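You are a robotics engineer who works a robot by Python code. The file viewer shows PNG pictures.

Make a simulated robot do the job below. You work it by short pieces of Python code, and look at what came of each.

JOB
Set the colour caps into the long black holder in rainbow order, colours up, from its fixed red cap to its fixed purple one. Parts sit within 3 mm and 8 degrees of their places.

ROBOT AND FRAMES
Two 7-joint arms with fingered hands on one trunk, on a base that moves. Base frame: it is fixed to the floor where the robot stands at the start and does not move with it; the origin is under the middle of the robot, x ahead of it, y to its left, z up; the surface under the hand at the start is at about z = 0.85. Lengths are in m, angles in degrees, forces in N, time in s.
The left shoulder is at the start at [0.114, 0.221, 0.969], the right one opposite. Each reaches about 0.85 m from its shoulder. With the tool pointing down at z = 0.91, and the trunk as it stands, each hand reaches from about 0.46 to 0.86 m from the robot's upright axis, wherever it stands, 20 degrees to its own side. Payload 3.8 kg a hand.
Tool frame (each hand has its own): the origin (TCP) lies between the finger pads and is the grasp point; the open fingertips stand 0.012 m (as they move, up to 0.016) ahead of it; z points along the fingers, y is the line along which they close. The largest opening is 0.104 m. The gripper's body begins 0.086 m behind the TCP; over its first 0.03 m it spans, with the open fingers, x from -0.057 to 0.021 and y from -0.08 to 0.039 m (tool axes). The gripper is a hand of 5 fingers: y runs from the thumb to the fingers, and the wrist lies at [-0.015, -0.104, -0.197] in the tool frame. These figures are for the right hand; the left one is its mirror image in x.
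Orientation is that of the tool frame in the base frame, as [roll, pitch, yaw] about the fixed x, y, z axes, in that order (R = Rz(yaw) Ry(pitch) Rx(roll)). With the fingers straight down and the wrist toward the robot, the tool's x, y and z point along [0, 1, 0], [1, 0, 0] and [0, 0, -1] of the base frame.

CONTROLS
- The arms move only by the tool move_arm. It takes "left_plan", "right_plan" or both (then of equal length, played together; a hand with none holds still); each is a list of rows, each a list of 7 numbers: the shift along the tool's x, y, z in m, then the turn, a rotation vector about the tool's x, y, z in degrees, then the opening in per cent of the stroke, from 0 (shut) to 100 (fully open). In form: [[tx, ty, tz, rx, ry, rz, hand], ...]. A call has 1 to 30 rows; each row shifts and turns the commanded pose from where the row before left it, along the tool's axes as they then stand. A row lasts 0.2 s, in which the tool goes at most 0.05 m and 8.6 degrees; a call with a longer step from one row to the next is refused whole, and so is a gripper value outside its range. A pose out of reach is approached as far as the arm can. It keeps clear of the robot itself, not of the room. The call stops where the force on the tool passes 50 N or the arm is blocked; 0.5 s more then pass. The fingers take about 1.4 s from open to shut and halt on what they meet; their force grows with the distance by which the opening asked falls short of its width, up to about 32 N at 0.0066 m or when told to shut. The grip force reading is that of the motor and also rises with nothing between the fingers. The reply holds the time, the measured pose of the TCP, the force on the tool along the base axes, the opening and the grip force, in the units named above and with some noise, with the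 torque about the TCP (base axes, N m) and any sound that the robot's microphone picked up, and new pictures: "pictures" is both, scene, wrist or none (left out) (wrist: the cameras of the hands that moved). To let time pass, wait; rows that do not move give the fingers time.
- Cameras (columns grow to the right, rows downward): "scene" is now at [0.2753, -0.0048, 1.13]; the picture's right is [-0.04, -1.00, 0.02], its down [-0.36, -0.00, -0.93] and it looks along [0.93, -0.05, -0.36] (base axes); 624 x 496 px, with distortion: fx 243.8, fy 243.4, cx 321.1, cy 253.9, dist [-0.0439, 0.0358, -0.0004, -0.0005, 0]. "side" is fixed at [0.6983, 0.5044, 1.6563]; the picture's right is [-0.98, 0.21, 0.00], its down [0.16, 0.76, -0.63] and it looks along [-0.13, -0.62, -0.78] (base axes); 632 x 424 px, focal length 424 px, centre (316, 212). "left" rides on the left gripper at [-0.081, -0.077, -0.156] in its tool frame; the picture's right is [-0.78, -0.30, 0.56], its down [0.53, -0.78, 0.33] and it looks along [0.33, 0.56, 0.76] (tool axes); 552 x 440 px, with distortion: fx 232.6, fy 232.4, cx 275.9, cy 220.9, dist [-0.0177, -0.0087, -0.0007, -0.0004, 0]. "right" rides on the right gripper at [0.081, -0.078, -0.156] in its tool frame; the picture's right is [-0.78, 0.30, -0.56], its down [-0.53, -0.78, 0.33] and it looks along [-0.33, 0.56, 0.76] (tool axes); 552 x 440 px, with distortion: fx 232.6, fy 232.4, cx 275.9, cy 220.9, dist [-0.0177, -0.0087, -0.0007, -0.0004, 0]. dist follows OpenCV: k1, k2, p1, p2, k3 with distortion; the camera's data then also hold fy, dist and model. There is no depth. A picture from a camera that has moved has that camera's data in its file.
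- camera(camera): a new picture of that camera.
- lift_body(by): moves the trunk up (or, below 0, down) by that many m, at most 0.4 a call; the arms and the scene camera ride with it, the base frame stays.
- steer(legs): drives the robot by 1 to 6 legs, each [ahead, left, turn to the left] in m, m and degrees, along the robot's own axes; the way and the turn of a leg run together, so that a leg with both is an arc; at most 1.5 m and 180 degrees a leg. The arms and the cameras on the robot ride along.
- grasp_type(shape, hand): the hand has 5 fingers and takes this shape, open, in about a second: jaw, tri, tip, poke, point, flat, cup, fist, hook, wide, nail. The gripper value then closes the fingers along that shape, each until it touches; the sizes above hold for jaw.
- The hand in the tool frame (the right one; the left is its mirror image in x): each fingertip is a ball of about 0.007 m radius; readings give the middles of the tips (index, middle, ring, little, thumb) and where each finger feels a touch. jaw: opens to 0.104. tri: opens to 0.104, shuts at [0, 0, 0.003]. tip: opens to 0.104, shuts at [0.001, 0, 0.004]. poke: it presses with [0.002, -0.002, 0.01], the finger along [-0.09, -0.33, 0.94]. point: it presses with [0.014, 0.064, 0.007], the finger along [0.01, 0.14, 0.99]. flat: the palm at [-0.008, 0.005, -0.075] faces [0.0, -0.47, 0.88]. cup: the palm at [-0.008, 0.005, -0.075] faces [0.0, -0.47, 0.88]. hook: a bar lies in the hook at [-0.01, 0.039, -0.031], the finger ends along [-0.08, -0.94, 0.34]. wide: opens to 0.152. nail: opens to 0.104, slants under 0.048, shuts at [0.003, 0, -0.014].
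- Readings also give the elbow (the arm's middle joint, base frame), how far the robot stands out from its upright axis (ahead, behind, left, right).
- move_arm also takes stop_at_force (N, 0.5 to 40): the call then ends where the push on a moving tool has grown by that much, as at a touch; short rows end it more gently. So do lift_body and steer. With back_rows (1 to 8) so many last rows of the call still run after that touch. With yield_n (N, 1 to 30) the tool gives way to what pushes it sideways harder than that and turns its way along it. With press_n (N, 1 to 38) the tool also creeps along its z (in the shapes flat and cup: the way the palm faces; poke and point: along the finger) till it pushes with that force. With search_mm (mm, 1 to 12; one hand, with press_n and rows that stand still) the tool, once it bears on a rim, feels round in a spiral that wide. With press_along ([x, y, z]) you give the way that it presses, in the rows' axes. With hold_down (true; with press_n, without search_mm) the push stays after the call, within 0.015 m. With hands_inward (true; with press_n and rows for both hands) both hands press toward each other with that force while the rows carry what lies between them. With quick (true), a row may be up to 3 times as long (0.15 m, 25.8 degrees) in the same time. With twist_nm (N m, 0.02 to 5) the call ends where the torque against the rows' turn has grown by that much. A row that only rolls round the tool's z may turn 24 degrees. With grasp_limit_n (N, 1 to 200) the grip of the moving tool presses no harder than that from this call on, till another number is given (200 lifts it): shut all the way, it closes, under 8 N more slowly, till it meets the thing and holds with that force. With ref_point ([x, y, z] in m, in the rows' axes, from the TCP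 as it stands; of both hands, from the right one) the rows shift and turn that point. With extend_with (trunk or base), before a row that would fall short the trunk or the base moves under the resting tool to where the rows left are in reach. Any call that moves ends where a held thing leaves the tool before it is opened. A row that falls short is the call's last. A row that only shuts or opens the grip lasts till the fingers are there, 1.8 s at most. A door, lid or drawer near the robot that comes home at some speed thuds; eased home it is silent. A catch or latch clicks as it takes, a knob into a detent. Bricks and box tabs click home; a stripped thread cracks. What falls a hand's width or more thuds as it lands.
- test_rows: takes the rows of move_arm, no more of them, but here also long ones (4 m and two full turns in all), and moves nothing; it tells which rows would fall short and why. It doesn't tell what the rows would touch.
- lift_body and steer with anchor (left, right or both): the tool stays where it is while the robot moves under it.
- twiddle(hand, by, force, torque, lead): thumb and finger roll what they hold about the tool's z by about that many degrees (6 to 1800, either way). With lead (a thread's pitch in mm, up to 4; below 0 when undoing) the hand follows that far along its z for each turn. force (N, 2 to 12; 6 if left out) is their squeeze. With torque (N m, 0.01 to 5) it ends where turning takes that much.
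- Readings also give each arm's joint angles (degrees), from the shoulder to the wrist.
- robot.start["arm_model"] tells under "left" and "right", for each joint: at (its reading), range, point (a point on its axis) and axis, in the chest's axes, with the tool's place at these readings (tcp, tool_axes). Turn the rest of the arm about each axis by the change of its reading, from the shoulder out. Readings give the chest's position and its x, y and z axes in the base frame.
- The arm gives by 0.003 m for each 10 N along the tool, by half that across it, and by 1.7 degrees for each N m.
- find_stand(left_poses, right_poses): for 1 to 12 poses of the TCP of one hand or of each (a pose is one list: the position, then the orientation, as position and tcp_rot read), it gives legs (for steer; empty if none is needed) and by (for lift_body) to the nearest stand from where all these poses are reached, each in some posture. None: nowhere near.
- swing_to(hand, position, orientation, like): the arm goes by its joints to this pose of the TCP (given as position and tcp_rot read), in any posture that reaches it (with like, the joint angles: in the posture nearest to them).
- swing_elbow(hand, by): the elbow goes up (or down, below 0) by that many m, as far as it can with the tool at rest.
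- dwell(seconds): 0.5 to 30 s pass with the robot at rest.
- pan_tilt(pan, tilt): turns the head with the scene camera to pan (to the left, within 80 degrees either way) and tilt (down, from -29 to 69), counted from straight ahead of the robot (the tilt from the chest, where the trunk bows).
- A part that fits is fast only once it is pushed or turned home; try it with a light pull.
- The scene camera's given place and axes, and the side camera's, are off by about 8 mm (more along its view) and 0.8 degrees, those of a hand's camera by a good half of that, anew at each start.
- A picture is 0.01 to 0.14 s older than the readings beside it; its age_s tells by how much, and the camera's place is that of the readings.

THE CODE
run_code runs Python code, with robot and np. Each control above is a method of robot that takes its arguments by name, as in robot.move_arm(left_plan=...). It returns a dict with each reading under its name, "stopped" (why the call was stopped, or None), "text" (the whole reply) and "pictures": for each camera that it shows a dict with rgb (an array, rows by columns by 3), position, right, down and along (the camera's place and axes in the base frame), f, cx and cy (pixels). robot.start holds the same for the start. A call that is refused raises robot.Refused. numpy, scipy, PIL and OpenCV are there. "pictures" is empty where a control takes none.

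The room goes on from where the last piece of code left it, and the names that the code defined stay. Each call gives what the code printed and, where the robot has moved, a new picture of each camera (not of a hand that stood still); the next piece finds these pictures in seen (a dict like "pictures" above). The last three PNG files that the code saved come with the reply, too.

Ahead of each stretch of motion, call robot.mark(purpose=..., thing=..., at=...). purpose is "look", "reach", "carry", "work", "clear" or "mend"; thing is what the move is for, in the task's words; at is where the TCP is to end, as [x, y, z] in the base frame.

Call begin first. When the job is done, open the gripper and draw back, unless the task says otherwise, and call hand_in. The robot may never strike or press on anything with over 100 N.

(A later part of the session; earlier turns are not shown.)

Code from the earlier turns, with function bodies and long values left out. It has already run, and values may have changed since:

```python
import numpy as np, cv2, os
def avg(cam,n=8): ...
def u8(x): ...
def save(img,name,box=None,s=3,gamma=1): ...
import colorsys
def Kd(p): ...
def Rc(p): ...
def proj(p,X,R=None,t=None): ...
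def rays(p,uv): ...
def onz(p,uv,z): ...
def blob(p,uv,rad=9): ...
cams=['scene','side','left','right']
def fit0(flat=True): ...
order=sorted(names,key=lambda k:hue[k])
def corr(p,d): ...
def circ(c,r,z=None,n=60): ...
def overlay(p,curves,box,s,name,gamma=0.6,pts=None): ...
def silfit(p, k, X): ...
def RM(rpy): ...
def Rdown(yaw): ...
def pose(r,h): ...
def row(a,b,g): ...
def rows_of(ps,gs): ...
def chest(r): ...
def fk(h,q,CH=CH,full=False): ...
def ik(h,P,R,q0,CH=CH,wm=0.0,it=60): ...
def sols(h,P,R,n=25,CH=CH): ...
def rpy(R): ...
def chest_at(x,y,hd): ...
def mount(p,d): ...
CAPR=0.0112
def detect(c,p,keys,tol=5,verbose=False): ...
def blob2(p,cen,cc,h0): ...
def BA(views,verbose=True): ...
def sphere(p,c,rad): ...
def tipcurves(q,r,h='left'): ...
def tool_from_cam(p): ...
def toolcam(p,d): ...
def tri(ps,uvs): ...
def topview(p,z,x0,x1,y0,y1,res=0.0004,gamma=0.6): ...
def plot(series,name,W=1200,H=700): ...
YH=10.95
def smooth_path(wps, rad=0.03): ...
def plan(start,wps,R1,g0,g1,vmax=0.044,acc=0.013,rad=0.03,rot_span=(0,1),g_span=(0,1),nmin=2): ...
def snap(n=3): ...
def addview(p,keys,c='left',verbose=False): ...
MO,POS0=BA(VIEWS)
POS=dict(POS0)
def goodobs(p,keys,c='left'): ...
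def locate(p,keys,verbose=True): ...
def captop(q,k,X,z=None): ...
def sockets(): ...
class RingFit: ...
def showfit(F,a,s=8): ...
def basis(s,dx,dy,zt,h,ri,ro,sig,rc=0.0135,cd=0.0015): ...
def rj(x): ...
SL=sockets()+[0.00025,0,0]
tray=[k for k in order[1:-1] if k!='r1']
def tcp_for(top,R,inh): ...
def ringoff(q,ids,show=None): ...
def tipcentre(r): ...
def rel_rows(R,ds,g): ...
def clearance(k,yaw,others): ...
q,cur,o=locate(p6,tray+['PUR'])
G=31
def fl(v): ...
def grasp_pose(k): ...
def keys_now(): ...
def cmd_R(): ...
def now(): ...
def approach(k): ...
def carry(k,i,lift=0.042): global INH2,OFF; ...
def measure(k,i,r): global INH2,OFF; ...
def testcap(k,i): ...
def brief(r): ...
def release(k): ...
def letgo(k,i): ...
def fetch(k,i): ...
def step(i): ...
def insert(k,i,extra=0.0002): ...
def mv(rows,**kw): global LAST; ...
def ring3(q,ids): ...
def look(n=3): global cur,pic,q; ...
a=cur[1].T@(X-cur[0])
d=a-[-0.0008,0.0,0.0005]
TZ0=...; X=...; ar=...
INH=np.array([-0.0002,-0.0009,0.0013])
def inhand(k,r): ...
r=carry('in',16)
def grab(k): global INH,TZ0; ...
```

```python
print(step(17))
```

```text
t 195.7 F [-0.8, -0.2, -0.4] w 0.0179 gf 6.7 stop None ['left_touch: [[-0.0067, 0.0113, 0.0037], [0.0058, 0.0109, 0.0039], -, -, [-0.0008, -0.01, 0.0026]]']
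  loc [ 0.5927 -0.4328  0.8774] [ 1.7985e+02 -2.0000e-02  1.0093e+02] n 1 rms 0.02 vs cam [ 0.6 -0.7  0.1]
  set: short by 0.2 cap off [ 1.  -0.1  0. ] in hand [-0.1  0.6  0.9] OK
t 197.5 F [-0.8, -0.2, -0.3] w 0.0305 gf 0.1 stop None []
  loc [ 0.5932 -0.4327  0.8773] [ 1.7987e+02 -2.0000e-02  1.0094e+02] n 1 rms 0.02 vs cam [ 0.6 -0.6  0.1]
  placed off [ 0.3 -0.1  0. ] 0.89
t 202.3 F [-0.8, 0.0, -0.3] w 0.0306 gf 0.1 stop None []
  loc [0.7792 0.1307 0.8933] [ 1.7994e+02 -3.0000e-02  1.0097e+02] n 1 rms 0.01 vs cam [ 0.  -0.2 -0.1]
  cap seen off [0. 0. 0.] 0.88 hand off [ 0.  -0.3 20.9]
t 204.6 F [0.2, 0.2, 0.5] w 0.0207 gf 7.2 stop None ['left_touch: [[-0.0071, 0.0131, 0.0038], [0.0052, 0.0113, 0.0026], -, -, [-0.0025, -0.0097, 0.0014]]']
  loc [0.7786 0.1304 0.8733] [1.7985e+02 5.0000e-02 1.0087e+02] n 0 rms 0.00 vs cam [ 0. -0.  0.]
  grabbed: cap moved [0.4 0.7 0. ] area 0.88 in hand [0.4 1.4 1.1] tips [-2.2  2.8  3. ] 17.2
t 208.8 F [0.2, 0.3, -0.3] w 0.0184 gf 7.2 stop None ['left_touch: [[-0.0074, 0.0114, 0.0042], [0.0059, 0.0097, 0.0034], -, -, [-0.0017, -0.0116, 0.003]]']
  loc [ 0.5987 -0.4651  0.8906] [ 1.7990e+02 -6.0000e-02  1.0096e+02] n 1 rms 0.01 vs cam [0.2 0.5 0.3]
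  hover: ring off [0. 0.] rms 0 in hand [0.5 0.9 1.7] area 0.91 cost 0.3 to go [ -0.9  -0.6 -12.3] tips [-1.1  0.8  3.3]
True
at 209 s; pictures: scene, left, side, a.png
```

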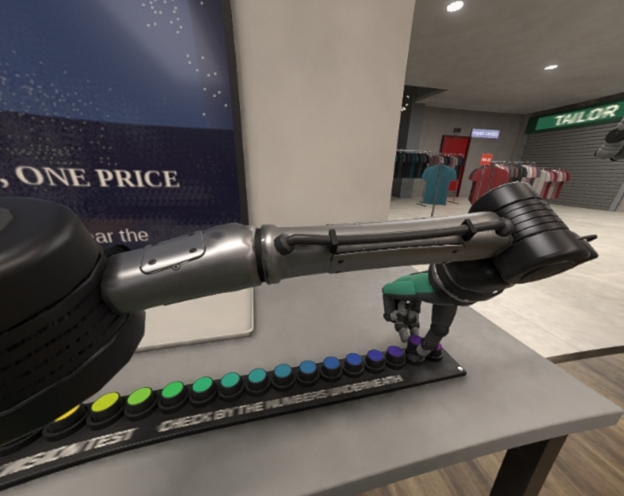

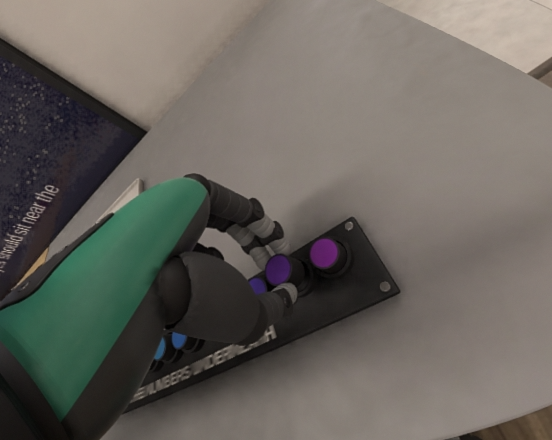

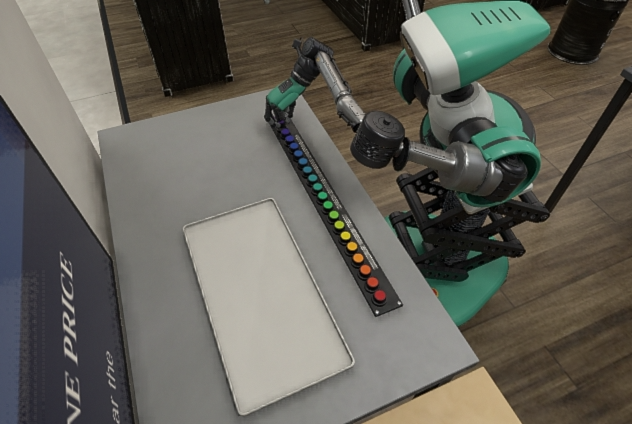

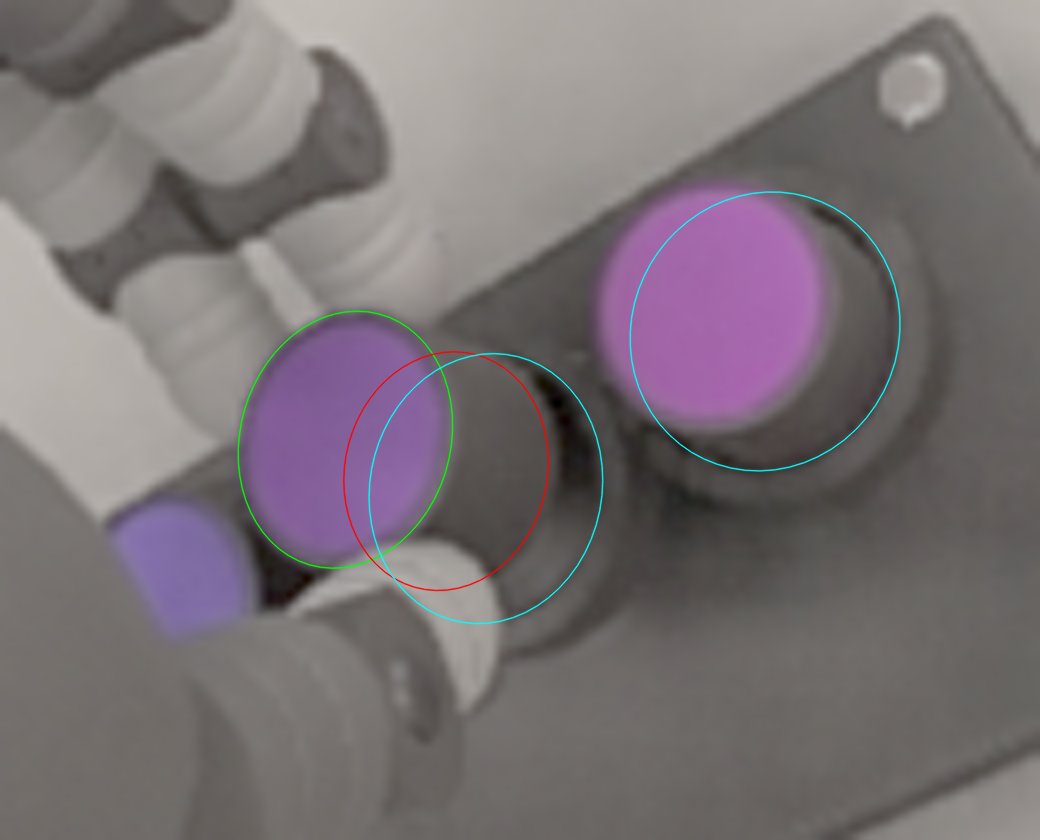

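```python
if step(18):
    end=np.array([0.62,-0.22,1.05])
    rows,_=plan(now(),[cur[0]+[0,0,0.07],end],Rdown(YH),G,100,rad=0.035,g_span=(0.35,1))
    t=robot.test_rows(left_plan=rows)['text'].split('\n')[0]; print(t)
    if t.startswith('every row'):
        robot.mark(purpose='clear',thing='the filled holder',at=fl(end))
        r=mv(rows); print(r['left_position'],r['left_width'])
```

```text
t 210.3 F [0.4, 0.9, 0.0] w 0.0199 gf 7.0 stop None ['left_touch: [[-0.0055, 0.0132, 0.0039], [0.0064, 0.011, 0.0032], -, -, [-0.0012, -0.0099, 0.0024]]']
  loc [ 0.5983 -0.4652  0.8775] [1.7996e+02 1.2000e-01 1.0083e+02] n 1 rms 0.02 vs cam [ 0.9 -0.4  0.3]
  set: short by -0.8 cap off [0.6 0.4 0. ] in hand [0.4 1.  0.9] OK
t 211.9 F [1.0, -0.5, -0.3] w 0.0316 gf 0.0 stop None []
  loc [ 0.5978 -0.4653  0.8777] [1.7997e+02 1.3000e-01 1.0083e+02] n 1 rms 0.02 vs cam [ 0.9 -0.4  0.3]
  placed off [-0.8 -0.7  0. ] 0.89
every row is in reach
t 214.7 F [-0.3, 0.7, 0.0] w 0.0953 gf 0.0 stop None []
[0.6206, -0.2202, 1.0506] 0.0953
at 215 s; pictures: scene, left, side
```

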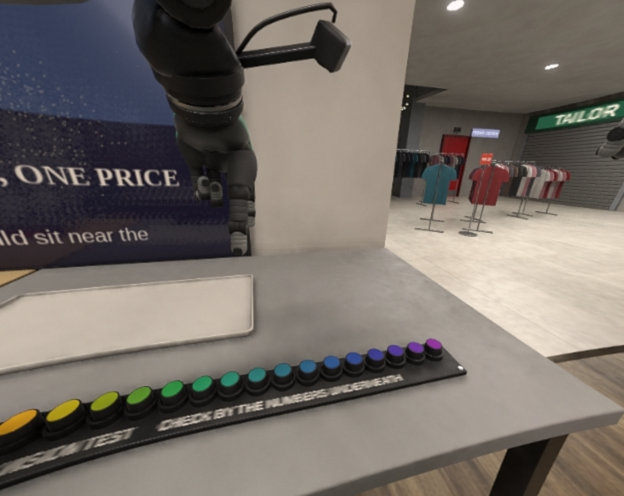

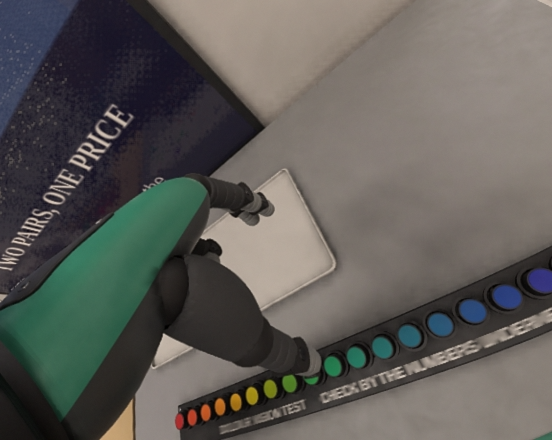

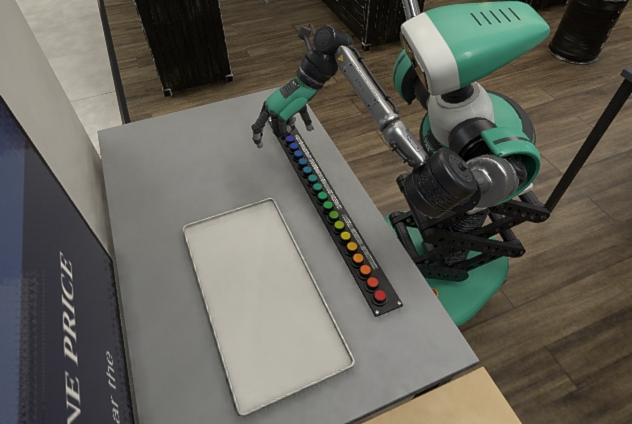

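```python
Fp={c:mount(avg(c,6),MO[c]) for c in cams}
def meas(p,i):
    X=SL[i]; Y=(X-p['position'])@Rc(p)
    if Y[2]<0.05 or np.hypot(Y[0],Y[1])/Y[2]>1.6: return None
    cc=proj(p,circ(X,CAPR)); H,W,_=p['rgb'].shape
    if cc.min()<1 or cc[:,0].max()>W-2 or cc[:,1].max()>H-2: return None
    M=cv2.moments(cc.astype(np.float32)); ar=abs(M['m00']); cen=np.array([M['m10'],M['m01']])/M['m00']
    img=p['rgb']; m=np.zeros((H,W),np.uint8); cv2.fillPoly(m,[np.round((cen+(cc-cen)*0.5)*16).astype(np.int32)],1,shift=4)
    c=np.median(img[m>0],0)
    if c.max()-c.min()<30: return None
    big=np.zeros((H,W),np.uint8); cv2.fillPoly(big,[np.round(proj(p,circ(X,0.0155))*16).astype(np.int32)],1,shift=4)
    g=np.ones(3)/3**.5; cz=c-g*(g@c); sc=(img@cz)/(cz@cz); wt=np.clip((sc-.25)/.5,0,1)*big
    yy,xx=np.mgrid[:H,:W]; uv=np.array([(wt*xx).sum(),(wt*yy).sum()])/wt.sum()
    if not 0.75<wt.sum()/ar<1.25: return None
    return uv-(cen-proj(p,X)[0]),(360*colorsys.rgb_to_hsv(*c)[0]+5)%360-5,wt.sum()/ar
for i in range(20):
    ms={c:meas(Fp[c],i) for c in cams}; ms={c:m for c,m in ms.items() if m}
    s_=''
    if len(ms)>=2: s_='3D off '+str(((tri([Fp[c] for c in ms],[m[0] for m in ms.values()])-SL[i])*1000).round(1))
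    print(i,order[i],s_,{c:(round(m[1]),round(m[2],2),((onz(Fp[c],[m[0]],SL[i][2])[0]-SL[i])[:2]*1000).round(1).tolist()) for c,m in ms.items()})
save(Fp['scene']['rgb'],'a.png',(0,325,480,470),4,0.6)
save(Fp['left']['rgb'],'b.png',(165,240,552,440),4,0.6)
save(Fp['side']['rgb'],'c.png',(270,120,420,325),6,0.6)
```

```text
0 RED 3D off [ 0.3 -0.4 -0.6] {'side': (-1, np.float64(0.96), [-0.3, -0.2]), 'left': (0, np.float64(0.91), [1.1, -1.4])}
1 r1 3D off [-0.2 -0.9 -0.3] {'side': (10, np.float64(0.97), [-0.8, -0.8]), 'left': (10, np.float64(0.95), [0.5, -1.5])}
2 o1 3D off [ 0.1 -1.  -0.3] {'side': (20, np.float64(0.99), [-0.5, -0.8]), 'left': (19, np.float64(0.94), [0.8, -1.5])}
3 o2 3D off [ 1.  -0.5 -0.4] {'side': (31, np.float64(1.01), [0.6, -0.4]), 'left': (29, np.float64(0.94), [1.7, -1.0])}
4 am 3D off [-0.1 -1.  -0.3] {'side': (42, np.float64(0.98), [-0.6, -0.9]), 'left': (39, np.float64(0.93), [0.5, -1.4])}
5 y 3D off [ 0.2 -0.  -0.1] {'scene': (51, np.float64(0.93), [-0.2, 0.1]), 'side': (54, np.float64(0.96), [-0.1, -0.2]), 'left': (51, np.float64(0.91), [0.9, -0.4])}
6 yg 3D off [ 0.6 -0.8 -0.1] {'scene': (65, np.float64(0.92), [0.2, -0.7]), 'side': (69, np.float64(0.95), [0.4, -1.0]), 'left': (65, np.float64(0.91), [1.2, -1.2])}
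7 lg 3D off [-0.9 -0.6 -0.1] {'scene': (91, np.float64(0.94), [-1.2, -0.5]), 'side': (94, np.float64(1.0), [-0.9, -0.8]), 'left': (91, np.float64(0.87), [-0.6, -0.9])}
8 g1 3D off [-0.2 -1.2 -0. ] {'scene': (132, np.float64(0.9), [-0.5, -1.1]), 'side': (134, np.float64(0.99), [0.0, -1.4])}
9 g2 3D off [ 0.  -1.  -0.1] {'scene': (149, np.float64(0.89), [-0.6, -1.0]), 'side': (150, np.float64(0.95), [0.0, -1.3]), 'left': (149, np.float64(0.87), [0.3, -1.1])}
10 g3 3D off [-0.3 -0.3 -0.1] {'scene': (162, np.float64(0.87), [-0.9, -0.2]), 'side': (164, np.float64(0.94), [-0.4, -0.5]), 'left': (163, np.float64(0.86), [-0.0, -0.4])}
11 c1 3D off [-0.6 -0.3 -0.2] {'scene': (176, np.float64(0.87), [-1.1, -0.2]), 'side': (178, np.float64(0.97), [-0.6, -0.6]), 'left': (176, np.float64(0.86), [-0.3, -0.4])}
12 c2 3D off [ 0.4 -0.  -0.1] {'scene': (192, np.float64(0.86), [-0.3, 0.1]), 'side': (193, np.float64(0.96), [0.6, -0.6]), 'left': (192, np.float64(0.86), [0.6, 0.1])}
13 c3 3D off [-0.4 -0.7 -0.2] {'scene': (204, np.float64(0.86), [-1.1, -0.6]), 'side': (205, np.float64(0.98), [-0.2, -1.0]), 'left': (205, np.float64(0.86), [-0.3, -0.6])}
14 b1 3D off [-0.7 -1.1 -0.2] {'scene': (216, np.float64(0.87), [-0.7, -0.9]), 'side': (216, np.float64(1.02), [0.1, -1.5]), 'left': (216, np.float64(0.87), [-0.1, -1.0]), 'right': (216, np.float64(0.92), [-2.2, -1.1])}
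15 b2 3D off [-0.9 -1.  -0.1] {'scene': (225, np.float64(0.89), [-1.0, -0.8]), 'side': (225, np.float64(1.04), [-0.1, -1.7]), 'left': (225, np.float64(0.87), [-0.5, -0.8]), 'right': (225, np.float64(0.92), [-2.4, -1.0])}
16 in 3D off [-1.  -1.  -0.2] {'scene': (241, np.float64(0.87), [-0.8, -0.8]), 'side': (239, np.float64(1.09), [-0.0, -1.3]), 'right': (240, np.float64(0.92), [-2.3, -1.1])}
17 v1 3D off [-0.9 -0.2  0.4] {'scene': (256, np.float64(0.86), [0.1, -0.1]), 'right': (256, np.float64(0.92), [-1.2, -0.4])}
18 v2 3D off [-2.  -0.7  0.4] {'scene': (273, np.float64(0.88), [-1.0, -0.8]), 'right': (272, np.float64(0.94), [-2.3, -1.0])}
19 PUR 3D off [-1.5 -0.1  0.3] {'scene': (293, np.float64(0.87), [-0.6, -0.1]), 'right': (292, np.float64(0.93), [-1.8, -0.4])}
at 222 s; pictures: a.png, b.png, c.png
```

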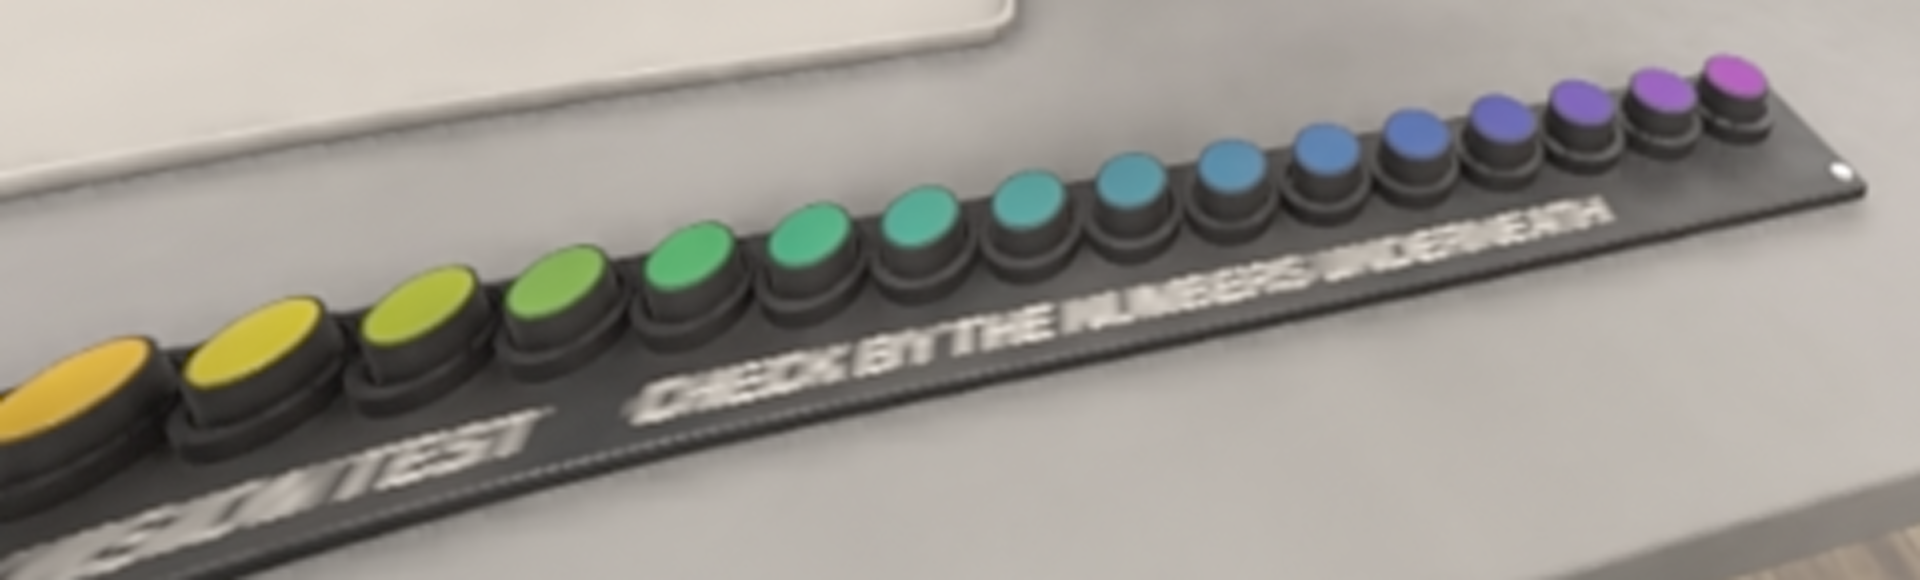

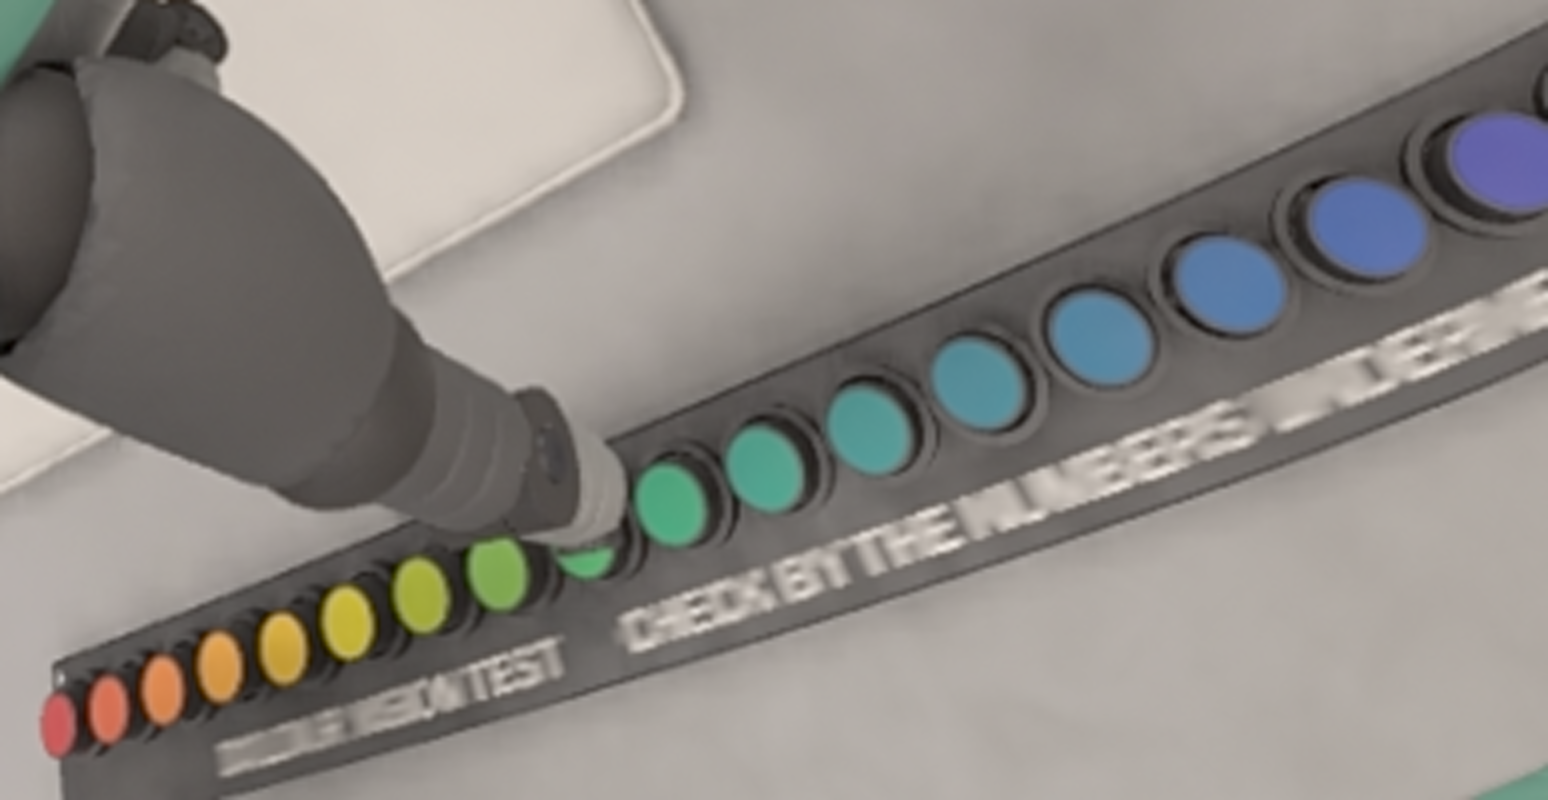

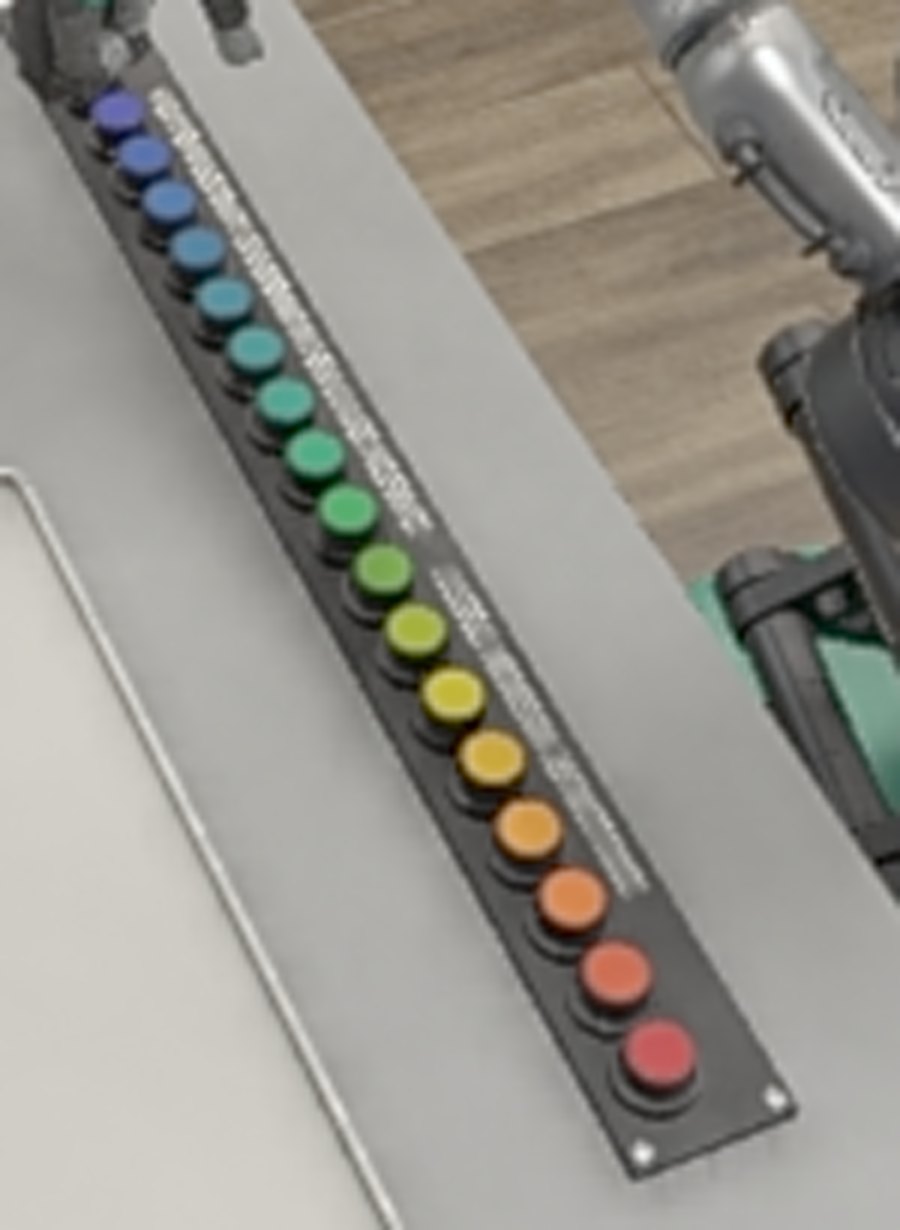

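Request:
hand_in()

```text
Handed in.
```

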